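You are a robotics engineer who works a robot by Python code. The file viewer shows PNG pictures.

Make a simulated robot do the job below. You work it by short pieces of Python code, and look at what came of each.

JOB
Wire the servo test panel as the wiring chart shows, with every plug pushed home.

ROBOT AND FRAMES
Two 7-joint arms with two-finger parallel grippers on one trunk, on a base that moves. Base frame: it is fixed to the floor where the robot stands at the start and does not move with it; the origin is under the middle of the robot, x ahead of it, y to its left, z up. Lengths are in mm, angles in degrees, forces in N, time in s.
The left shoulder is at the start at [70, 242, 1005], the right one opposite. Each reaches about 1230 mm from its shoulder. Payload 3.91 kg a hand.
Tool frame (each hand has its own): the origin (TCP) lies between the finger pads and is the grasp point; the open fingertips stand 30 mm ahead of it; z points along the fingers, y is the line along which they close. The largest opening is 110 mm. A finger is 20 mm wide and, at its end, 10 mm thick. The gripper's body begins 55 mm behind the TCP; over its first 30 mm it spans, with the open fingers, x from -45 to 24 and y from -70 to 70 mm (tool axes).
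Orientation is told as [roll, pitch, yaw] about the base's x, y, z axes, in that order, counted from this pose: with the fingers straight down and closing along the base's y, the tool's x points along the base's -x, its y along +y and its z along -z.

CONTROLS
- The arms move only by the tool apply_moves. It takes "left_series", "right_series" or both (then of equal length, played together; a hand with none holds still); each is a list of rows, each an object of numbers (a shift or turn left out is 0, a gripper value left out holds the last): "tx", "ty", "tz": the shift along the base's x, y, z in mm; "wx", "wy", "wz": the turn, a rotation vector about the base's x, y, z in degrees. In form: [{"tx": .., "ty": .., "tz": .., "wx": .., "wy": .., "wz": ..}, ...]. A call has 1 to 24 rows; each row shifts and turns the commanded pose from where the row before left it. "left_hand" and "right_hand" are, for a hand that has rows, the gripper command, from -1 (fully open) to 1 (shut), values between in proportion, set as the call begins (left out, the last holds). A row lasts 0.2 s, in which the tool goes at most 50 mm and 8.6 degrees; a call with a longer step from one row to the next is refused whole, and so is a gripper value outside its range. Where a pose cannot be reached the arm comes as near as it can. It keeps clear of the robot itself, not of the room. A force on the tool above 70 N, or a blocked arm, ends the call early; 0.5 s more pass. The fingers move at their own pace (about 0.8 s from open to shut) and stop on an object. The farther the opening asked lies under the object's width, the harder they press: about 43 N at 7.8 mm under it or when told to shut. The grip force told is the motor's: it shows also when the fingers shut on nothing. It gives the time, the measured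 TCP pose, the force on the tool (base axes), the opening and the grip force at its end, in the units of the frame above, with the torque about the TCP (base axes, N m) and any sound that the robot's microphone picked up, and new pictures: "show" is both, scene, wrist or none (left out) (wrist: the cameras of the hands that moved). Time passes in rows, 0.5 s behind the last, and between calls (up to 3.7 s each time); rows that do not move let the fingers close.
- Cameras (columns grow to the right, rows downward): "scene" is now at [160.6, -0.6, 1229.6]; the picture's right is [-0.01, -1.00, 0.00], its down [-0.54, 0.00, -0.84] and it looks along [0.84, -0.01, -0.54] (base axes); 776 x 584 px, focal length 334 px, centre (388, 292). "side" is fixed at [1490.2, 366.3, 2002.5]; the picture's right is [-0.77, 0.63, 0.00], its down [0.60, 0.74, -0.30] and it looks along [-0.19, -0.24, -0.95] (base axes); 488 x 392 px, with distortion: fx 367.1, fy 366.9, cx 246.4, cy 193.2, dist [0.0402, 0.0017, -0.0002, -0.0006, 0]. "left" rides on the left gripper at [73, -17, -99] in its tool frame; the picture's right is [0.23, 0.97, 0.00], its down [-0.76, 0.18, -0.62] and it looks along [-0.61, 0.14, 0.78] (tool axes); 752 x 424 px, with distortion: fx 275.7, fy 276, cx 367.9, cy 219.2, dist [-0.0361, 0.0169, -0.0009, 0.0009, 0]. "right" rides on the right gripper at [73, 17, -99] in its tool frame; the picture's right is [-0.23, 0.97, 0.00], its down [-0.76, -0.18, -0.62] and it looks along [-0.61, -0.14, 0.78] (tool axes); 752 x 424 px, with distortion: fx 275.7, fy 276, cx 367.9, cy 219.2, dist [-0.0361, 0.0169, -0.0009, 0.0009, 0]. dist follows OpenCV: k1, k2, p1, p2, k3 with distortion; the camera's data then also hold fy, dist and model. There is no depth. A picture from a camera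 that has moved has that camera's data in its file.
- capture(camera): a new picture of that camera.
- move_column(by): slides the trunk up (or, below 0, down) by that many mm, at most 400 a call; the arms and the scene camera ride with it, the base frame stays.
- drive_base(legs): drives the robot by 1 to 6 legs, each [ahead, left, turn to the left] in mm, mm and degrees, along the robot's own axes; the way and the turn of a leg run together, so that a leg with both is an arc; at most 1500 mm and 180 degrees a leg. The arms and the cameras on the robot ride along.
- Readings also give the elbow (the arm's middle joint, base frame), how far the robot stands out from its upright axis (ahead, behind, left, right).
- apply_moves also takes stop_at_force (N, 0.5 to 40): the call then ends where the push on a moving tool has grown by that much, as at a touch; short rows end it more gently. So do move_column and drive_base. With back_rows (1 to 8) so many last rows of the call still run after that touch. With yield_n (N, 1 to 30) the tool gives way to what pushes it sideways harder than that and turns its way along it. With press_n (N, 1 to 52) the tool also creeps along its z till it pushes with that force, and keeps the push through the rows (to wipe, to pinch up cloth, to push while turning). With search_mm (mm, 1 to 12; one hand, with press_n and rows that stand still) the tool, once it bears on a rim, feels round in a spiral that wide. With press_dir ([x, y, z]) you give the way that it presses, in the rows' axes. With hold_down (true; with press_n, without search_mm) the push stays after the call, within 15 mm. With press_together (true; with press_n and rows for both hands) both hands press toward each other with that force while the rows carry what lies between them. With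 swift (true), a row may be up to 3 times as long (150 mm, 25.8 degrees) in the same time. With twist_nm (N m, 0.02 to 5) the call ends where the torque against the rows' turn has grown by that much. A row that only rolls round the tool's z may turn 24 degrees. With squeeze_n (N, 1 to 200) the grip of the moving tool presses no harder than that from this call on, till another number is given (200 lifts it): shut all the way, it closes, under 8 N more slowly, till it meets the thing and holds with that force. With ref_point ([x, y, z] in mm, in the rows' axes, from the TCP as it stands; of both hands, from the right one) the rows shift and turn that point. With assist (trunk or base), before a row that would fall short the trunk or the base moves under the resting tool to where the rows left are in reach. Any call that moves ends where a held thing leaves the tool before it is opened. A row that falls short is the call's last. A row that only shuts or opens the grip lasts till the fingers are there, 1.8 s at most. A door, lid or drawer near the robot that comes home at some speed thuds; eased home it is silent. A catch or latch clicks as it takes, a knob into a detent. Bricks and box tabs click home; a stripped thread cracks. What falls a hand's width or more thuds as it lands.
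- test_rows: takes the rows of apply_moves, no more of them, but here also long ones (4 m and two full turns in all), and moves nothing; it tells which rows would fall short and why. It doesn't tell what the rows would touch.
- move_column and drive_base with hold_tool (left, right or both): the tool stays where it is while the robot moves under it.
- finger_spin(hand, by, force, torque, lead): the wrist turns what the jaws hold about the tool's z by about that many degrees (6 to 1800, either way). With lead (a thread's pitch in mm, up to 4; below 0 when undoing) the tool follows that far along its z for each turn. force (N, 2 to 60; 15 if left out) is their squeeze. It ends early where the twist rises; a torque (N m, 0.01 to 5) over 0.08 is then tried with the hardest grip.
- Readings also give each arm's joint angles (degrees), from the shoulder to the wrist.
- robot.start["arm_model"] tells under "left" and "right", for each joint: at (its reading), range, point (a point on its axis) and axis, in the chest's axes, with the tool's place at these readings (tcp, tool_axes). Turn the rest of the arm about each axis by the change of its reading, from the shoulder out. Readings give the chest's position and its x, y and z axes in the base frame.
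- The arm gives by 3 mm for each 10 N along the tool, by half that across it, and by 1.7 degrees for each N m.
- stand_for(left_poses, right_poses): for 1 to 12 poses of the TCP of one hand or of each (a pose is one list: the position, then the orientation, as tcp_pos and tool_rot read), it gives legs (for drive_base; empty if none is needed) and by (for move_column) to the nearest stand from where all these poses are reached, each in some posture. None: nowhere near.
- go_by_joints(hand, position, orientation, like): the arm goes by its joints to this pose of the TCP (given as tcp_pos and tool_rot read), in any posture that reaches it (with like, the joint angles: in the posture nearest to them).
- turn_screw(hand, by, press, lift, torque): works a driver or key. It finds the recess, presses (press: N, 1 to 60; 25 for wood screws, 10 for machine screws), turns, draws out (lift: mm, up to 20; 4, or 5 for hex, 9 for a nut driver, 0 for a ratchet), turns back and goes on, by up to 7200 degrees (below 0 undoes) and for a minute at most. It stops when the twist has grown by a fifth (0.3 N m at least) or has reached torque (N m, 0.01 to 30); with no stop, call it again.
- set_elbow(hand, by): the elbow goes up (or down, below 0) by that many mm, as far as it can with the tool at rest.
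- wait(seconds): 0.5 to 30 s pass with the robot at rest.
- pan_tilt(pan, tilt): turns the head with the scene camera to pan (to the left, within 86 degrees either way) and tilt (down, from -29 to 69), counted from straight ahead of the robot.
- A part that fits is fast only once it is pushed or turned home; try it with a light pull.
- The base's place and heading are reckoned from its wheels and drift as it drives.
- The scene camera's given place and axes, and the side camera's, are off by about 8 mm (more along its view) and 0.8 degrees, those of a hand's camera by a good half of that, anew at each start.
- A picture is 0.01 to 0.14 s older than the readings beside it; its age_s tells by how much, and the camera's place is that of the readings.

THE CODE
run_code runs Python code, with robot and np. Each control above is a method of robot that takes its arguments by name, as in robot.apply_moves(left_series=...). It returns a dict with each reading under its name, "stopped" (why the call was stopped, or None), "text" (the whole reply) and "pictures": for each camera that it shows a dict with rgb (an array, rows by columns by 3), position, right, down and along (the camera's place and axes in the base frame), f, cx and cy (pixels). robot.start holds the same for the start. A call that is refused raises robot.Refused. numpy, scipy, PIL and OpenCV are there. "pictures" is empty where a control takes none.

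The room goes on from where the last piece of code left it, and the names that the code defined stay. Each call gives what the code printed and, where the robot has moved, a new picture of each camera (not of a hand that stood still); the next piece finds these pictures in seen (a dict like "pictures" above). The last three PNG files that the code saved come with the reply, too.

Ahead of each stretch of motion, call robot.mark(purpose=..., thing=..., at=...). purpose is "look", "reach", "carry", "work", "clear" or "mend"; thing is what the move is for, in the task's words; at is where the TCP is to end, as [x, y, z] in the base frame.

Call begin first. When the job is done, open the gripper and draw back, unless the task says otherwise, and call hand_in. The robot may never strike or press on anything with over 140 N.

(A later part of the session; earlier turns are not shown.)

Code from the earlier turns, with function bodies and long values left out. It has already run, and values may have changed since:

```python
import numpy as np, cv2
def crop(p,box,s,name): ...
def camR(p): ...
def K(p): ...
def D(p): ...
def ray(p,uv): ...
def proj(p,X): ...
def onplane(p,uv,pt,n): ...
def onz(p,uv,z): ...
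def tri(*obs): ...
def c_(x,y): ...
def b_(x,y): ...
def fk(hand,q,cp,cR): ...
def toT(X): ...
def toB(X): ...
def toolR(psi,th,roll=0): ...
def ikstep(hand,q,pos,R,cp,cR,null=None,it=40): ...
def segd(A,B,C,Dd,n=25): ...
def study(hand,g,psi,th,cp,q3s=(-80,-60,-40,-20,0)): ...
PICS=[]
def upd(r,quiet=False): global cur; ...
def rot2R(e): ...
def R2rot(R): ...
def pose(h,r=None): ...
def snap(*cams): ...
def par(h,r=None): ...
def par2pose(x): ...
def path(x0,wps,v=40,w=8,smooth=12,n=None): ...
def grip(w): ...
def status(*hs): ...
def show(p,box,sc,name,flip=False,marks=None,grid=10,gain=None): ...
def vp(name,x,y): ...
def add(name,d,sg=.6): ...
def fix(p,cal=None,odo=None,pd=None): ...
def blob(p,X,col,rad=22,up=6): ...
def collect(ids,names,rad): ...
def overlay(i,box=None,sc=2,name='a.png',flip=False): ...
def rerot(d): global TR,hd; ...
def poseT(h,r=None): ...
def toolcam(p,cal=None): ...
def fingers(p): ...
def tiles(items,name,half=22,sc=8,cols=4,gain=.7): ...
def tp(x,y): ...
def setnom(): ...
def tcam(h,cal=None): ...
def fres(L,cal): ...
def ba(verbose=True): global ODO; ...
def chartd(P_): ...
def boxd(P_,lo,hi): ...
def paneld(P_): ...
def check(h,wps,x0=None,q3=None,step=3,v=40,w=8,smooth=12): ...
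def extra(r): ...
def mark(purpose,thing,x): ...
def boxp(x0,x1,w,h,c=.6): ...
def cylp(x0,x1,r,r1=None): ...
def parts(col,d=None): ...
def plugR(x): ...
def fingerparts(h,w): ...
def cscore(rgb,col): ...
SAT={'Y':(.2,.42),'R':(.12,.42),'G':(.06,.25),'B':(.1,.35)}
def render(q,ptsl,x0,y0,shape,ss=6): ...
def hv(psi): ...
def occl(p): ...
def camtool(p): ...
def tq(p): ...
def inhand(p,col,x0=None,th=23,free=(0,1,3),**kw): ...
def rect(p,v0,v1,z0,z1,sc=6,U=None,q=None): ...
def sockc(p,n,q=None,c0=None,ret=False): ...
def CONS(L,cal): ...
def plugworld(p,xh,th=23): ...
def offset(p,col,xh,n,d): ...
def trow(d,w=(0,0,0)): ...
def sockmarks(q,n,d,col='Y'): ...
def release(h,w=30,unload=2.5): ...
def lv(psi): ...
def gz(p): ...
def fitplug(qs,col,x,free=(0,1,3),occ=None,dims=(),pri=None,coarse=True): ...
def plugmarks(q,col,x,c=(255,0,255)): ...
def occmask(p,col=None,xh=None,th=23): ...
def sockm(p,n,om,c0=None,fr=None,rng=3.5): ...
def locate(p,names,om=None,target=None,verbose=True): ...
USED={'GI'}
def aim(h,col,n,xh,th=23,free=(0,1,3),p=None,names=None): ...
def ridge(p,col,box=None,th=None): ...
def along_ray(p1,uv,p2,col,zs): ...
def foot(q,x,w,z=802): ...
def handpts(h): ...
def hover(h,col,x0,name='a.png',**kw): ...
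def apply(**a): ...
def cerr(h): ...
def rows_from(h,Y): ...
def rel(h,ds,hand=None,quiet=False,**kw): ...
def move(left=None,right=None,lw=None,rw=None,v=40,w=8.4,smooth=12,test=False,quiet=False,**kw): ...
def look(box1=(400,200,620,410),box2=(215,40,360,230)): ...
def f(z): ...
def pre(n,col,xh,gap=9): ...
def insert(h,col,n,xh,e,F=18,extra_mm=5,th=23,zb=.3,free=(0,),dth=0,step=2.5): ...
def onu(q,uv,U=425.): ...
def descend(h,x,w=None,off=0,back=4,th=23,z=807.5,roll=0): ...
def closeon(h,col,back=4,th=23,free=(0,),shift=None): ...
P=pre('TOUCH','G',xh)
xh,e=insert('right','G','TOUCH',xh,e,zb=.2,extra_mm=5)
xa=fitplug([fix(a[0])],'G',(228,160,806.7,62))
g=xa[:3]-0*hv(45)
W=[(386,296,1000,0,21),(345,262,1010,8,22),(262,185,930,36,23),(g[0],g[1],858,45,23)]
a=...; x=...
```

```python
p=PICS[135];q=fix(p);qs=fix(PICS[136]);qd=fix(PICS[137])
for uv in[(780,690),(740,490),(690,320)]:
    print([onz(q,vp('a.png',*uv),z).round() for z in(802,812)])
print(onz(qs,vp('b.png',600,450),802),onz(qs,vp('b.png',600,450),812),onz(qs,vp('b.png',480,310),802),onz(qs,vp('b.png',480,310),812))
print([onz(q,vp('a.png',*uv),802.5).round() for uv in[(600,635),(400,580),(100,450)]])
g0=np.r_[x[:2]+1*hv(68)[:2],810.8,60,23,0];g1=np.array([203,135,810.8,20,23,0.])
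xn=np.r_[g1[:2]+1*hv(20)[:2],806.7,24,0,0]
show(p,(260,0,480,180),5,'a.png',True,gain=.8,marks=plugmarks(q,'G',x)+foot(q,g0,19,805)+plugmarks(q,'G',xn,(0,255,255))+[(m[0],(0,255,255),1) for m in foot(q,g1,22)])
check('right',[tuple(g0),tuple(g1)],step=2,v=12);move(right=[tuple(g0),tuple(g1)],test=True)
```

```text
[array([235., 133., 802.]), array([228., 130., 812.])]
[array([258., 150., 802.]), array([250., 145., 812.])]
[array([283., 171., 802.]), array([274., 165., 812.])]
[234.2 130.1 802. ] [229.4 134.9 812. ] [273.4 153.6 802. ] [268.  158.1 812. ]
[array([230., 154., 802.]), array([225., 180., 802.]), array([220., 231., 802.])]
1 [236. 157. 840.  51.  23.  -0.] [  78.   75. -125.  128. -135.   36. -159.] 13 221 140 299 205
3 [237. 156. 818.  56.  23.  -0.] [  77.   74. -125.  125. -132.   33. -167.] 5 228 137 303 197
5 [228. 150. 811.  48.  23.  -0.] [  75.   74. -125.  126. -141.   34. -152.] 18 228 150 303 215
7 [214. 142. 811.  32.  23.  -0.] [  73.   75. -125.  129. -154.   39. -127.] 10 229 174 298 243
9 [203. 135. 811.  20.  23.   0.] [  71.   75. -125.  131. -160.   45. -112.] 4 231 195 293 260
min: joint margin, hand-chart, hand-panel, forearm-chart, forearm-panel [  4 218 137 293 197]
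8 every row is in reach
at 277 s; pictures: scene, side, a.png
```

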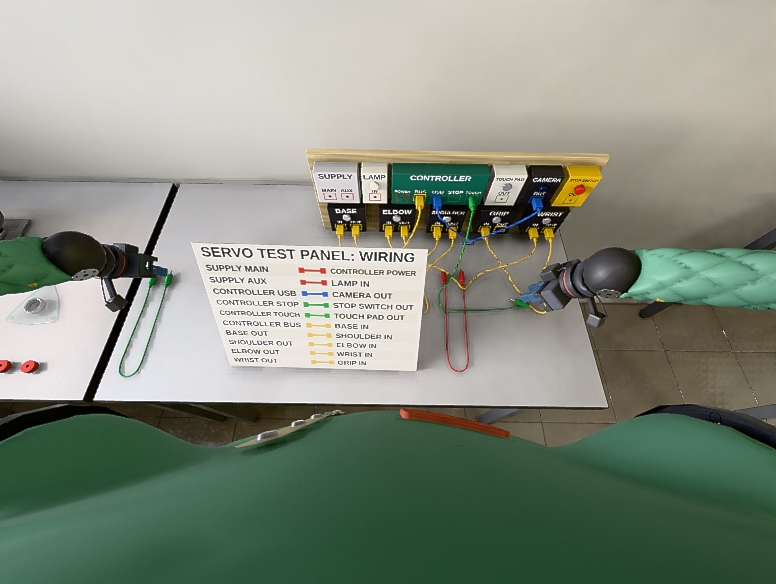

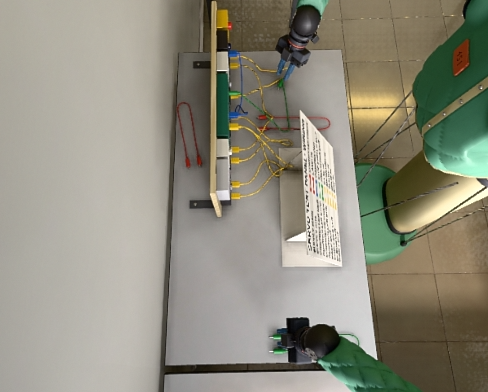

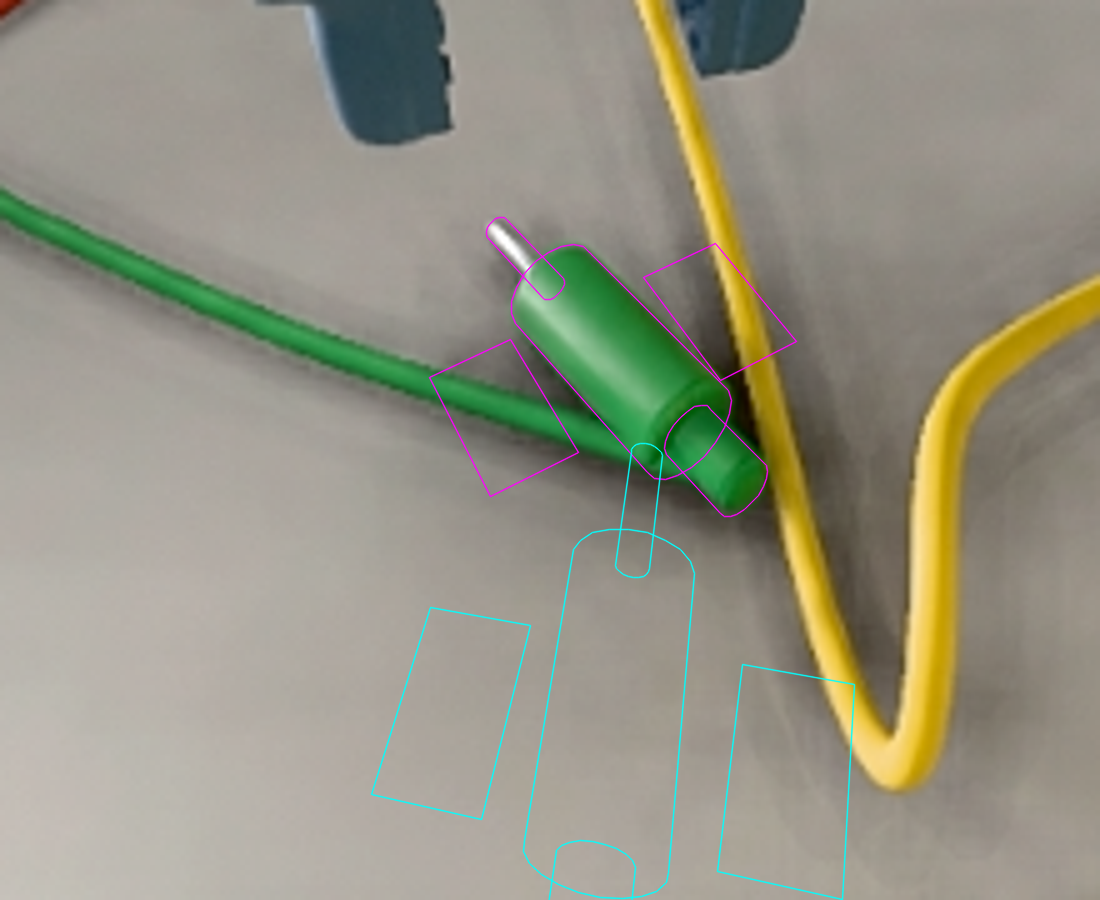

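```python
x0=x.copy();x0[3]=56
mark('reach','free green plug',(x[0],x[1],810.6,56,23))
descend('right',x0,w=21,back=-1,z=810.6)
rel('right',[(0,0,0)],hand=10.5)
p=snap('right');show(p,(290,110,450,230),6,'a.png',True,gain=.7)
```

```text
>> stops so far: 1, the hardest at 113 N
right t279 G [239.1 156.7 811.   56.   23.1   0.3] F [-0.3  0.  -0.2] w 21.3 0.0 q [  81.   73. -131.  125. -134.   31. -163.] elb [   4. -261. 1330.]
  >> stops so far: 1, the hardest at 113 N
right t280 G [239.1 156.2 811.5  56.   23.1   0.4] F [ 0.6 -0.6  2.4] w 12.1 7.0 q [  81.   73. -131.  125. -134.   31. -163.] elb [   7. -263. 1330.]
at 280 s; pictures: scene, right, side, a.png
```

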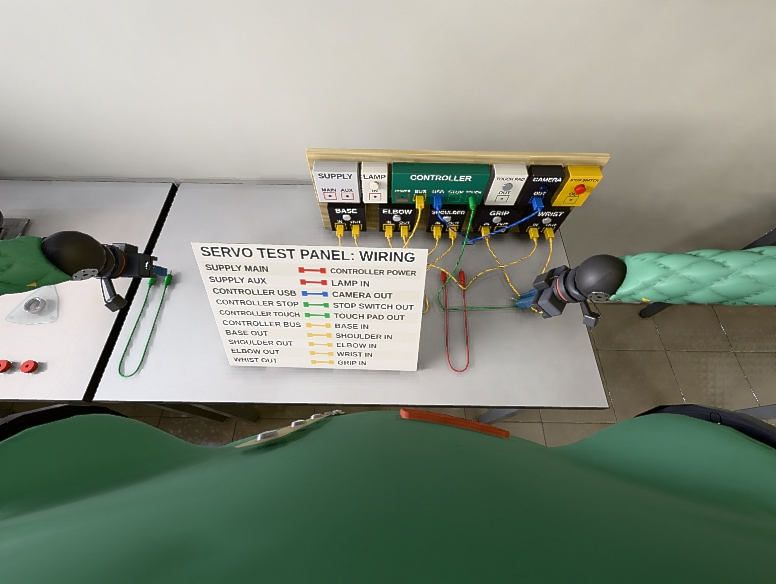

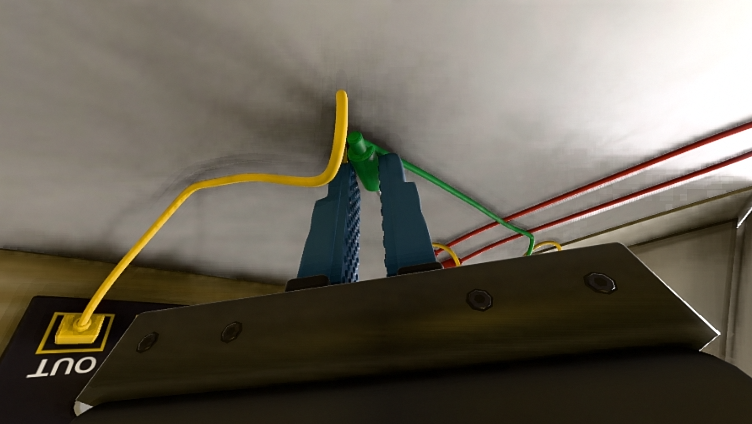

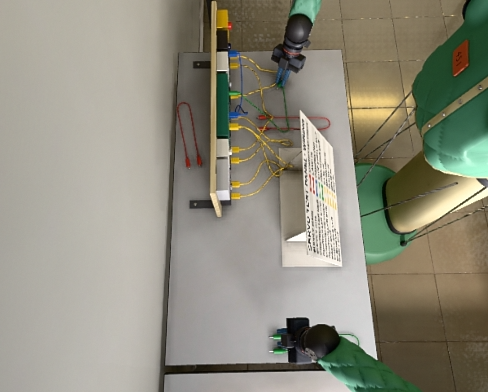

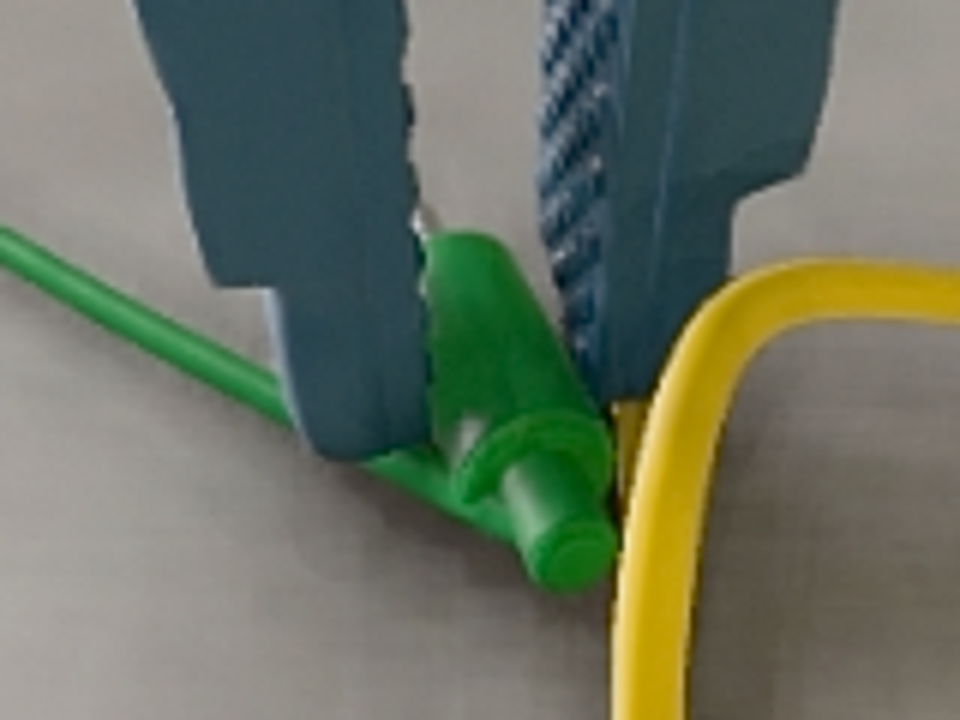

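```python
W=[(226,158,812,46,23),(204,149,811.5,18,23)]
mark('carry','free green plug, out from between the leads',W[-1])
move(right=W,v=12,w=7,smooth=4)
p=snap('right');q=fix(p);g=par('right');x1=fitplug([q],'G',(g[0],g[1],806.7,g[3]+3),occ=[occl(p)]);print(x1,'along',(x1[:3]-g[:3])@hv(g[3]),'left',(x1[:3]-g[:3])@lv(g[3]))
show(p,(280,90,460,230),6,'a.png',True,gain=.7,marks=plugmarks(q,'G',x1)+foot(q,np.r_[x1[:3]-3.5*hv(g[3]),g[3:]],20,801))
```

```text
>> stops so far: 1, the hardest at 113 N
right t282 G [204.2 148.8 811.6  17.8  23.   -0.2] F [ 0.6 -0.1  0.4] w 12.0 6.8 q [  62.   76. -115.  133. -161.   49. -111.] elb [ -36. -266. 1287.]
   err [array([ 0.2, -0. ,  0.2])]
[202.6 148.  806.7  20.4   0.    0. ] along -1.7083705395935331 left -0.22968341790024066
at 282 s; pictures: scene, right, side, a.png
```

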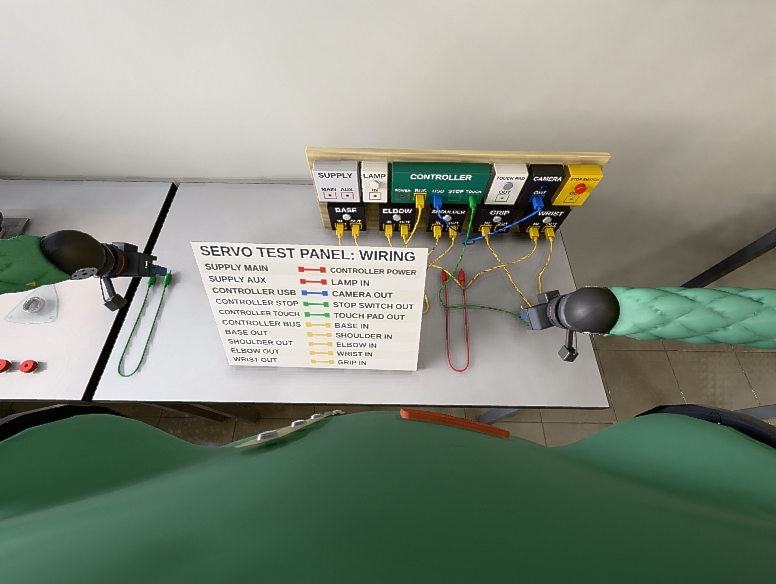

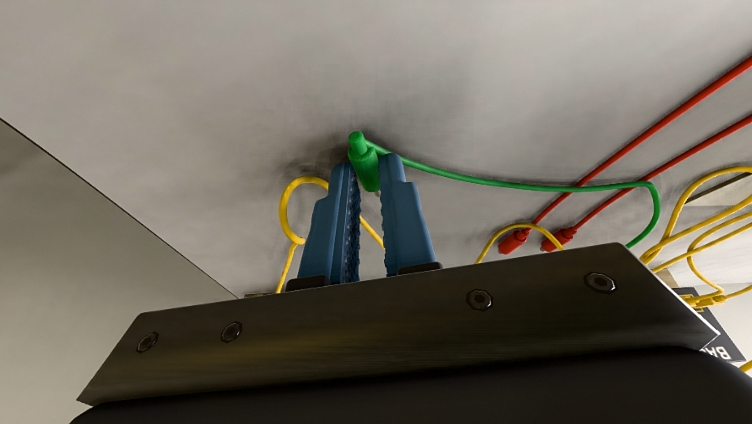

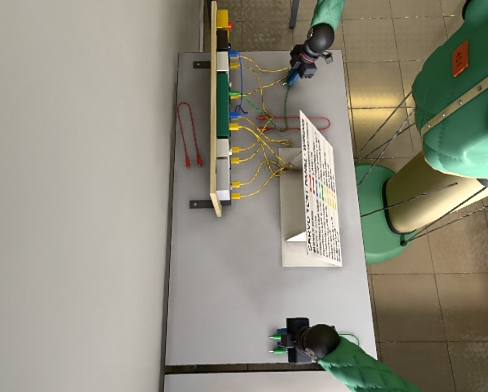

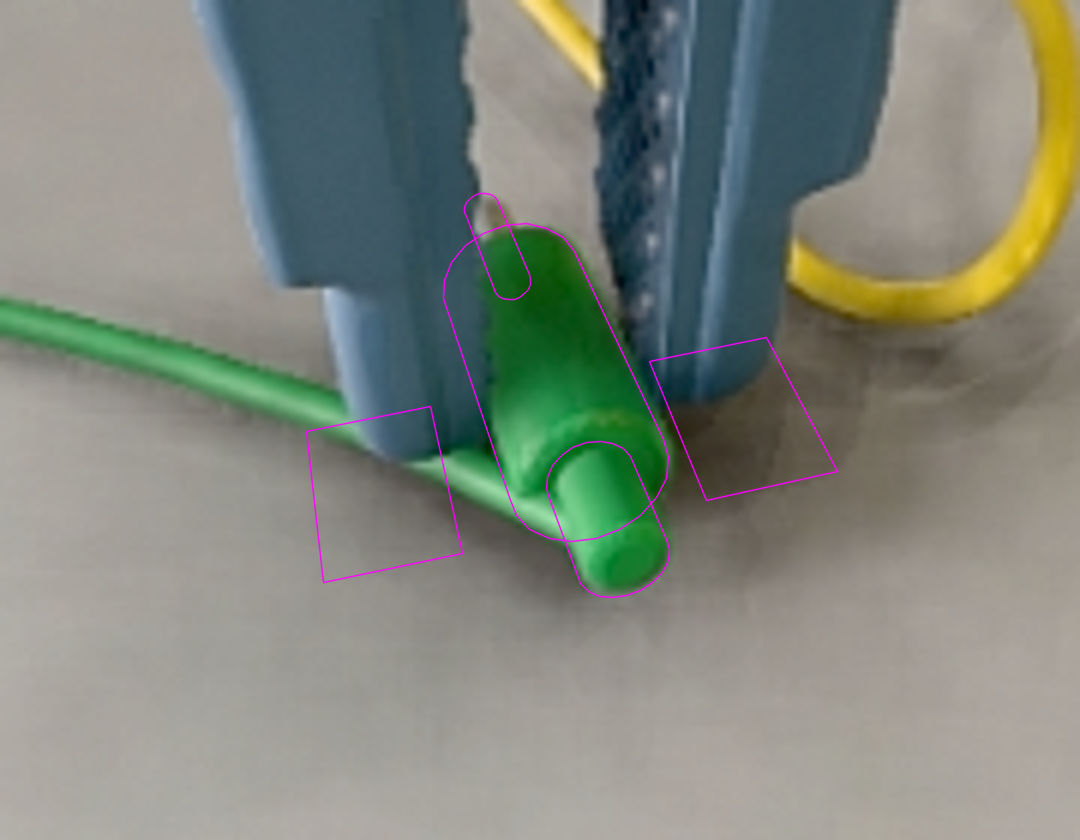

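```python
mark('reach','free green plug, full grip',(199,147,807,18,23))
d=-4*hv(18)
rel('right',[(0,0,.8),(0,0,.6),(d[0],d[1],0)],hand=23)
p=snap('right');q=fix(p);g=par('right');x1=fitplug([q],'G',x1,occ=[occl(p)]);print(x1,'along',(x1[:3]-g[:3])@hv(g[3]),'left',(x1[:3]-g[:3])@lv(g[3]))
show(p,(280,90,460,230),6,'a.png',True,gain=.7,marks=plugmarks(q,'G',x1)+foot(q,np.r_[x1[:3]-3.5*hv(g[3]),g[3:]],23,801))
```

```text
>> stops so far: 1, the hardest at 113 N
right t283 G [200.6 147.9 813.9  17.8  23.   -0.2] F [0.  0.1 0. ] w 23.1 0.1 q [  62.   76. -115.  133. -161.   49. -111.] elb [ -39. -270. 1286.]
[203.7 145.2 806.7  20.4   0.    0. ] along 2.129467521227065 left -3.5238082131785067
at 284 s; pictures: scene, right, side, a.png
```

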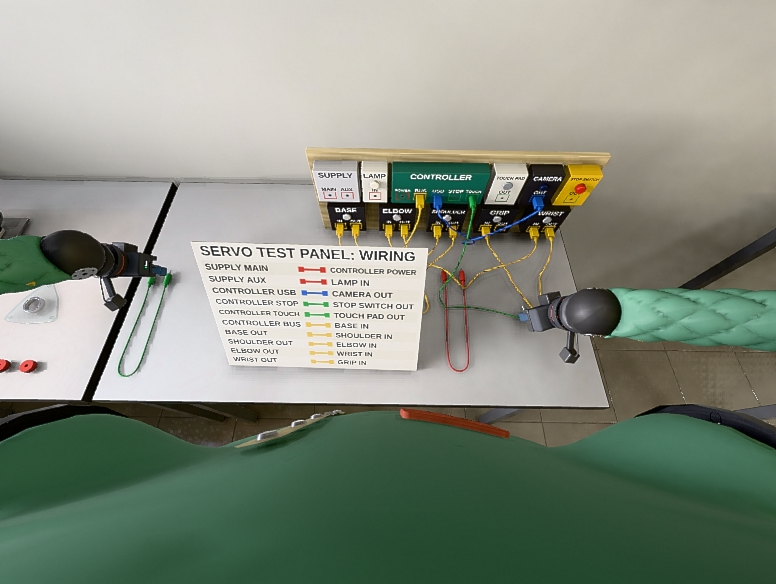

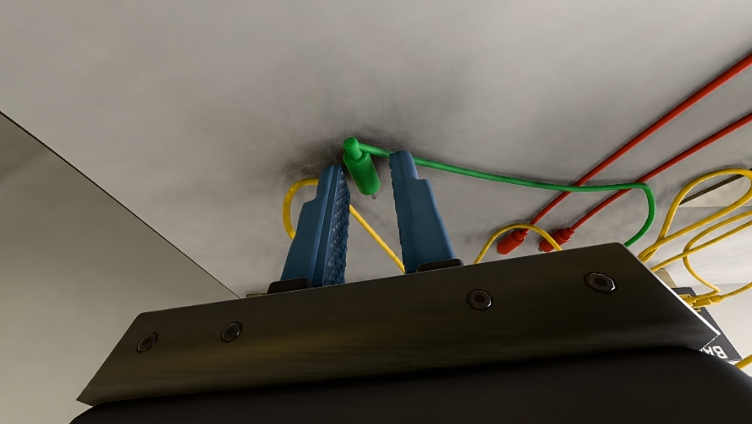

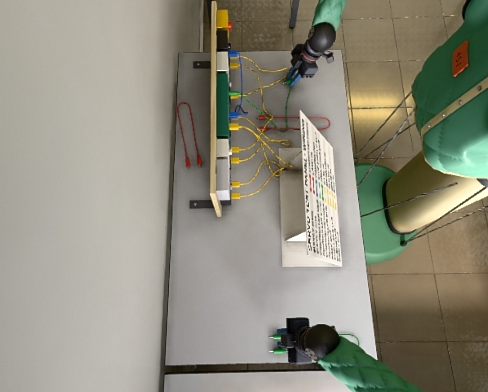

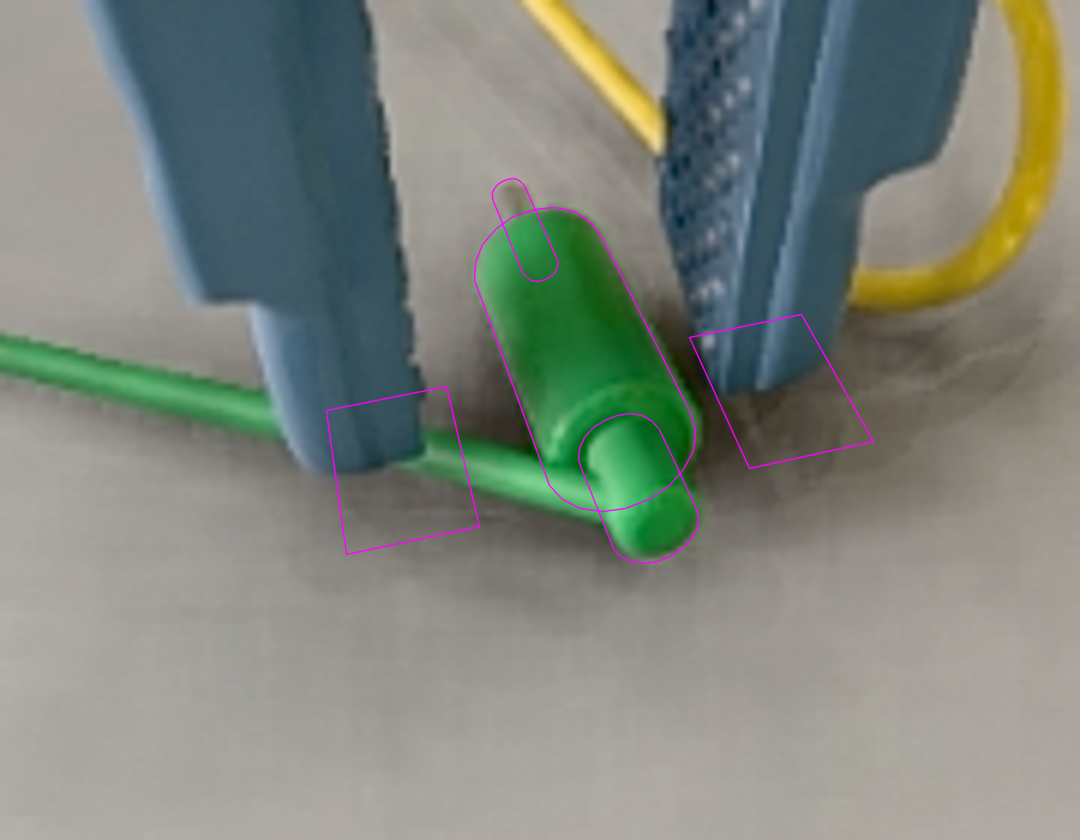

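```python
for uv in[(590,503),(520,480),(430,455),(250,410),(20,352)]:
    o=[]
    for z in(802,804,806):
        P_=onz(q,vp('a.png',*uv),z)-x1[:3];o.append((round(P_@hv(x1[3]),1),round(P_@lv(x1[3]),1)))
    print(uv,[tuple(map(float,k)) for k in o])
```

```text
(590, 503) [(-13.8, 3.0), (-15.8, 3.4), (-17.9, 3.8)]
(520, 480) [(-9.2, 7.8), (-11.4, 8.1), (-13.5, 8.4)]
(430, 455) [(-3.5, 14.4), (-5.8, 14.6), (-8.1, 14.8)]
(250, 410) [(7.9, 28.9), (5.4, 28.8), (2.9, 28.6)]
(20, 352) [(24.6, 49.8), (21.7, 49.2), (18.8, 48.7)]
at 284 s; pictures: none, as the robot has not moved
```

```python
c=x1[:3];piv=c-11*hv(20)
def Gp(ps,al,z): g=piv+(11+al)*hv(ps);return (g[0],g[1],z,ps,23)
W=[Gp(20,9.5,813),Gp(20,10,809.5),Gp(20,10,807.9),Gp(5,9.5,807.9),Gp(-10,8,807.9),Gp(-25,6,807.9),Gp(-25,-3,807.6)]
print(np.round(W,1))
move(right=W,rw=17,v=5,w=7,smooth=1)
p=snap('right');q=fix(p);g=par('right');x1=fitplug([q],'G',np.r_[piv+11*hv(-20),-20],occ=[occl(p)]);print(x1,'along',(x1[:3]-g[:3])@hv(g[3]),'left',(x1[:3]-g[:3])@lv(g[3]))
show(p,(280,90,460,230),6,'a.png',True,gain=.7,marks=plugmarks(q,'G',x1))
```

```text
[[212.6 148.4 813.   20.   23. ]
 [213.1 148.6 809.5  20.   23. ]
 [213.1 148.6 807.9  20.   23. ]
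 [213.8 143.2 807.9   5.   23. ]
 [212.1 138.1 807.9 -10.   23. ]
 [208.8 134.2 807.9 -25.   23. ]
 [200.6 138.  807.6 -25.   23. ]]
  >> stops so far: 1, the hardest at 113 N
right t286 G [200.5 137.1 807.4 -25.   22.9   0. ] F [ 0.4 -0.6  0.1] w 16.8 0.0 q [  55.   71. -108.  133. -161.   71.  -69.] elb [  -8. -251. 1248.]
   err [array([-0.1, -1. , -0.2])]
[201.6 138.  806.7 -13.5   0.    0. ] along 0.5966613655958863 left 1.2491195186221369
at 287 s; pictures: scene, right, side, a.png
```

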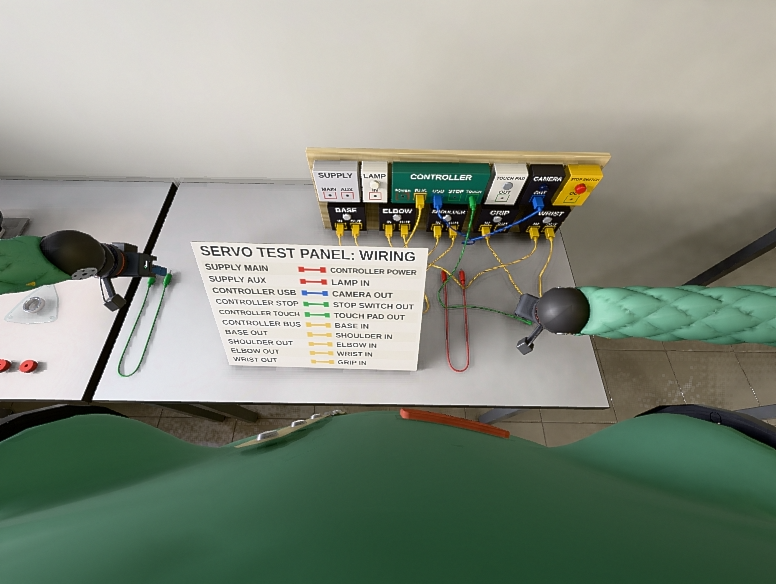

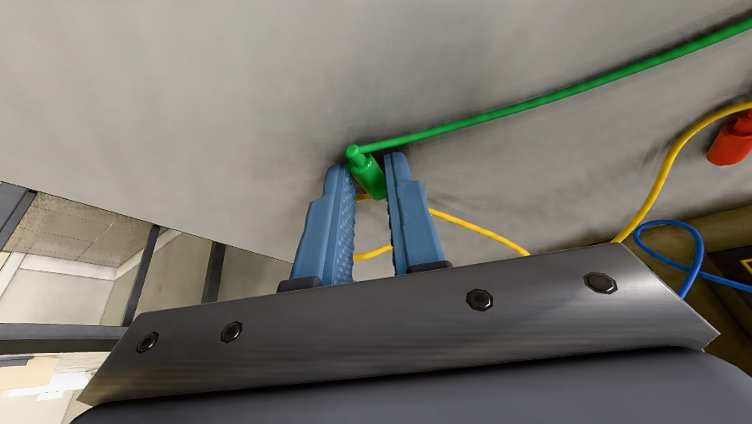

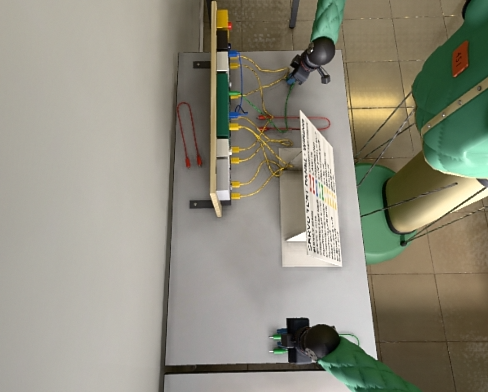

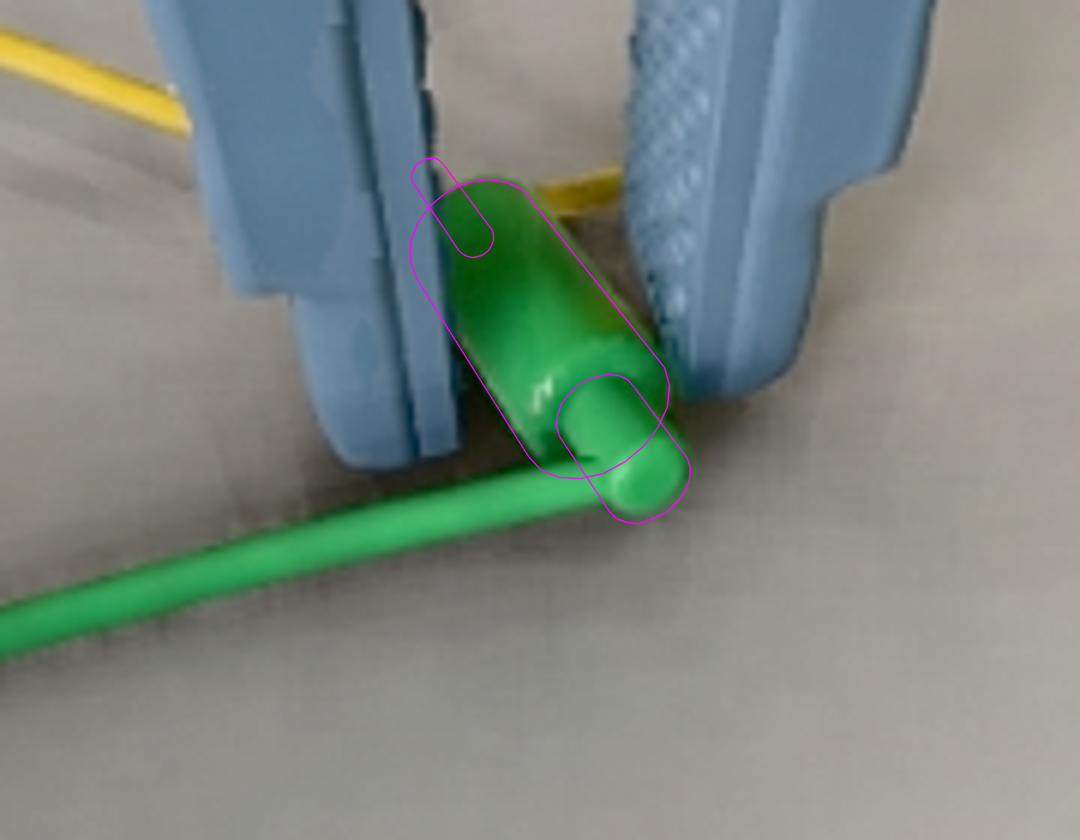

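```python
xh=closeon('right','G',3,shift=-1.8*hv(-25)+[0,0,-.3])
P=pre('PAD','G',xh)
W=[(192,141,830,-25,23),(200,155,900,-20,23),(280,200,1000,-6,23),(358,226,988,0,23),P]
check('right',W,step=3);move(right=W,test=True)
```

```text
>> stops so far: 1, the hardest at 113 N
right t288 G [198.1 138.5 808.1 -25.   22.9  -0.1] F [-0.5 -1.2  3.5] w 11.3 42.9 q [  55.   70. -108.  134. -161.   72.  -69.] elb [  -9. -253. 1245.]
pic 142 in hand [ 3.   0.  -1.4  0.   0.   0. ]
0 [194. 141. 827. -25.  23.  -0.] [  56.   71. -108.  135. -160.   72.  -70.] 4 182 199 231 264
3 [223. 168. 929. -16.  23.   0.] [  69.   73. -108.  141. -149.   75.  -81.] 3 175 178 229 256
6 [298. 206. 997.  -5.  23.   0.] [  81.   68. -108.  138. -136.   72.  -94.] 6 151 122 224 223
9 [385. 226. 971.   0.  23.   0.] [  82.   61. -108.  127. -132.   67. -101.] 17 149 37 208 143
min: joint margin, hand-chart, hand-panel, forearm-chart, forearm-panel [  3 146  37 208 143]
10 every row is in reach
at 288 s; pictures: scene, right, side, h.png
```

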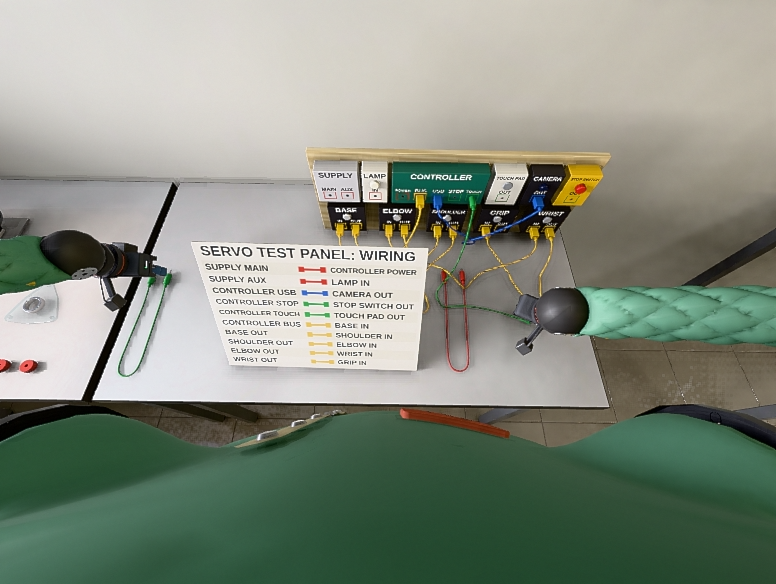

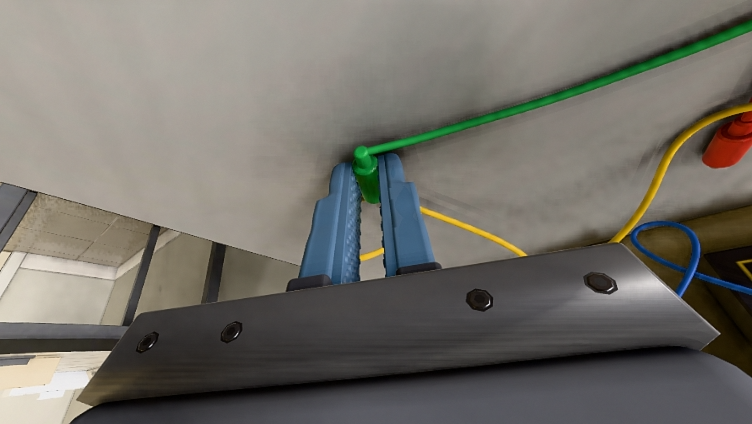

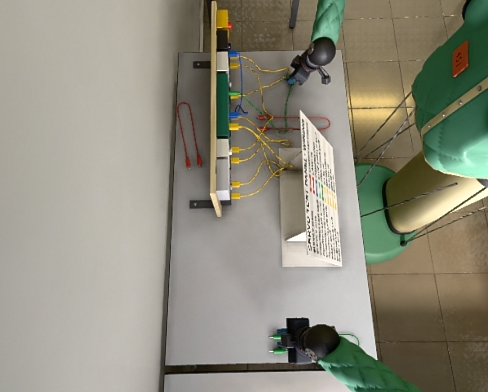

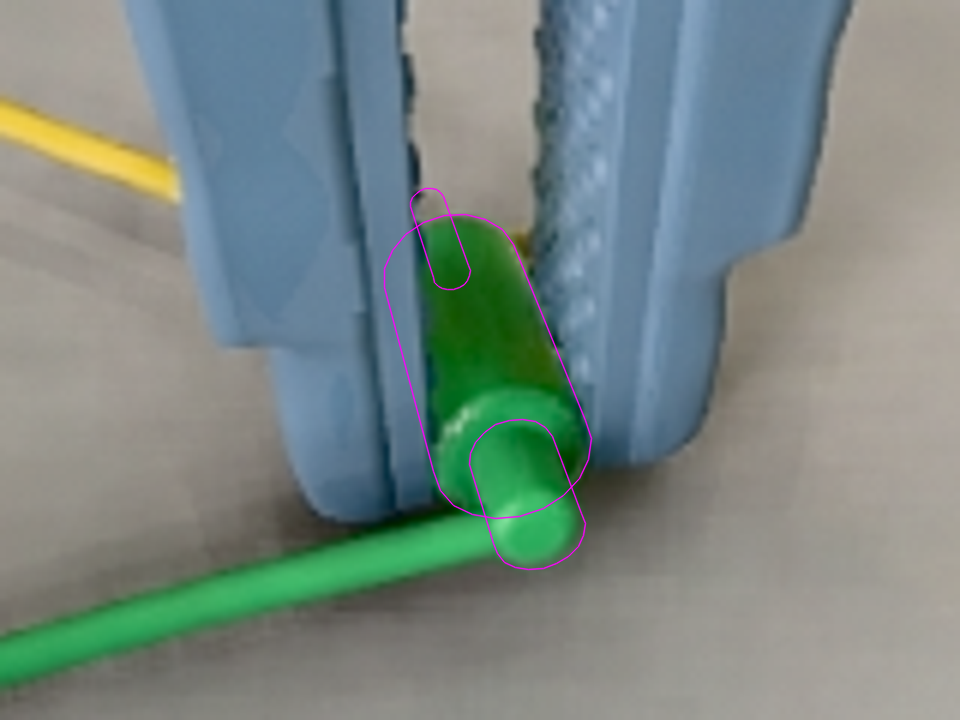

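```python
mark('carry','green plug to TOUCH PAD OUT',P);move(right=W,v=34)
xh,e=aim('right','G','PAD',xh,free=(0,1))
print(inhand(PICS[-1],'G',xh,coarse=False,free=(0,1,3,4))[0])
```

```text
>> stops so far: 1, the hardest at 113 N
right t290 G [386.5 225.8 971.2   0.1  23.2  -0.1] F [-0.2  0.2 -1.1] w 11.3 43.2 q [  75.   63.  -99.  129. -133.   70. -104.] elb [  90. -218. 1298.]
   err [array([ 1. , -0.2,  0.1])]
pic 143 in hand [ 2.9  0.4 -1.4  0.   0.   0. ]
    STOP [1.5, 0.5] score 0.92 vis 43 53
    SW [-0.5, -0.25] score 0.91 vis 43 53
panel shift [-0.95, 0.88, 0.75]
tip [414.9 226.9 971. ] socket-tip [9.1, -0.03, -1.04] plug ypr [ 0.  -0.2  0. ]
[ 2.6  0.1 -1.4 -0.8 -1.5  0. ]
at 290 s; pictures: scene, right, side, a.png
```

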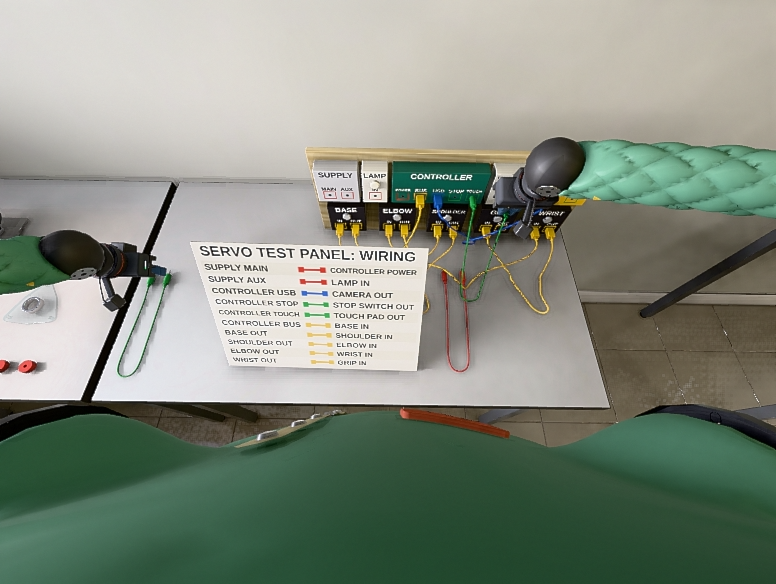

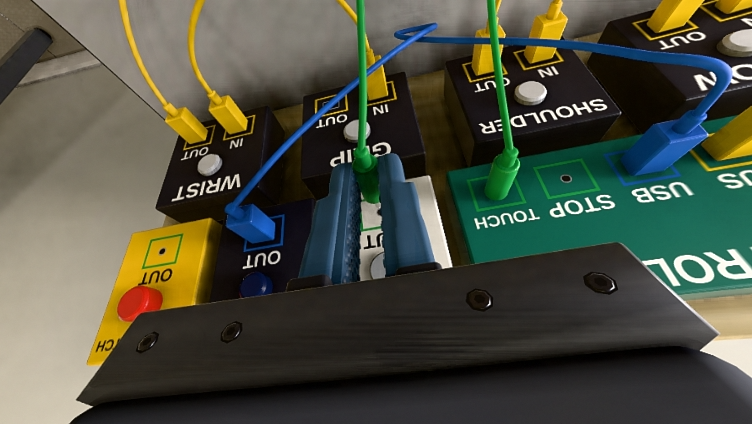

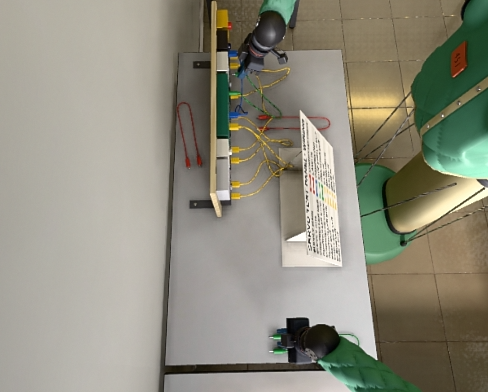

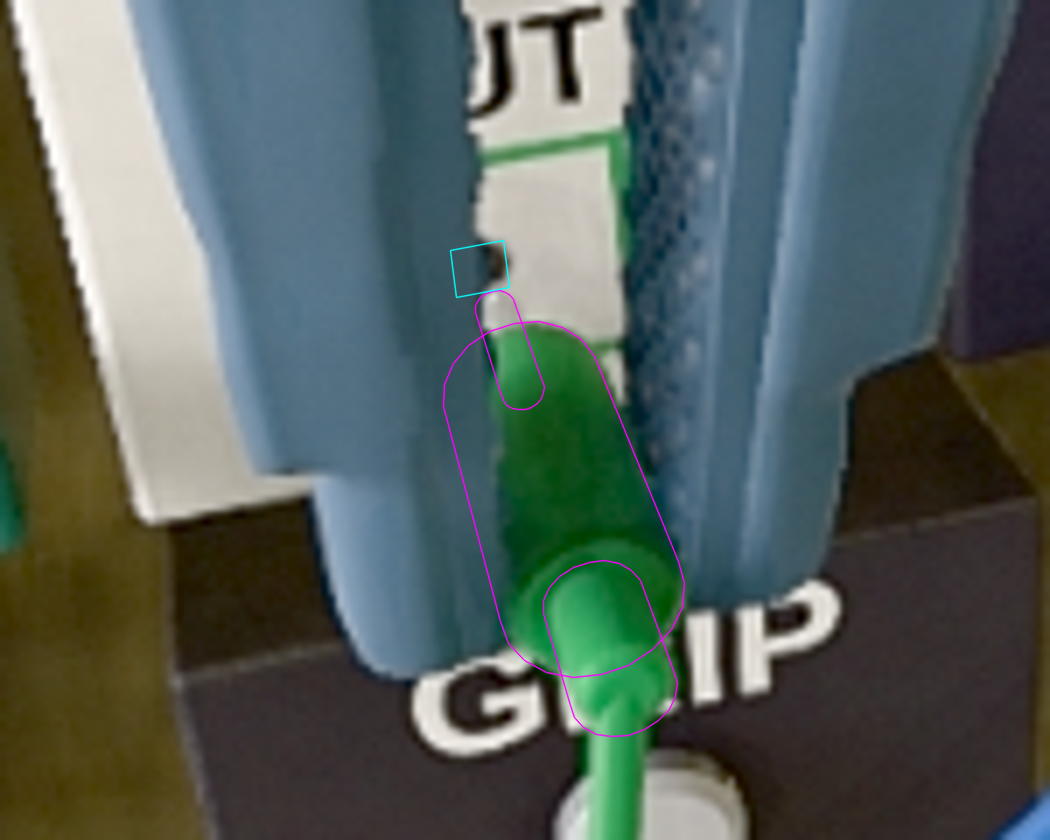

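```python
e+=np.array([0,-.1,.2])
xh,e=insert('right','G','PAD',xh,e,zb=.2,extra_mm=5)
a=look((400,200,620,410),(215,40,360,230))
```

```text
STOPPED: stopped in row 11 (right hand): the force on the tool changed by as much as was asked; the commanded pose now lies on the row's line, as far along as the tool got
  >> heard: snap
  >> stops so far: 1, the hardest at 113 N
  >> stopped in row 11 (right hand): the force on the tool changed by as much as was asked; the commanded pose now lies on the row's line, as far along as the tool got
right t294 G [407.1 227.  972.5   0.2  22.7  -0.1] F [-6.2 -1.2  0.9] w 11.3 43.1 q [  75.   62.  -98.  126. -131.   70. -106.] elb [ 100. -211. 1297.]
moved [20.6  1.2  1.3  0.1 -0.5 -0. ] expected 22.395286157185115 torque [-0.01, 0.16, 0.0]
pic 144 in hand [ 2.7  0.4 -1.4  0.   0.   0. ]
    STOP [0.62, -0.62] score 0.93 vis 43 53
    SW [-2.25, -1.0] score 0.92 vis 43 53
panel shift [-1.25, -0.32, 0.12]
tip [435.5 226.1 970.2] socket-tip [-11.75, -0.38, -0.86] plug ypr [ 0.1  0.5 -0.1]
[145, 146]
at 294 s; pictures: scene, right, side, a.png, b.png, c.png
```

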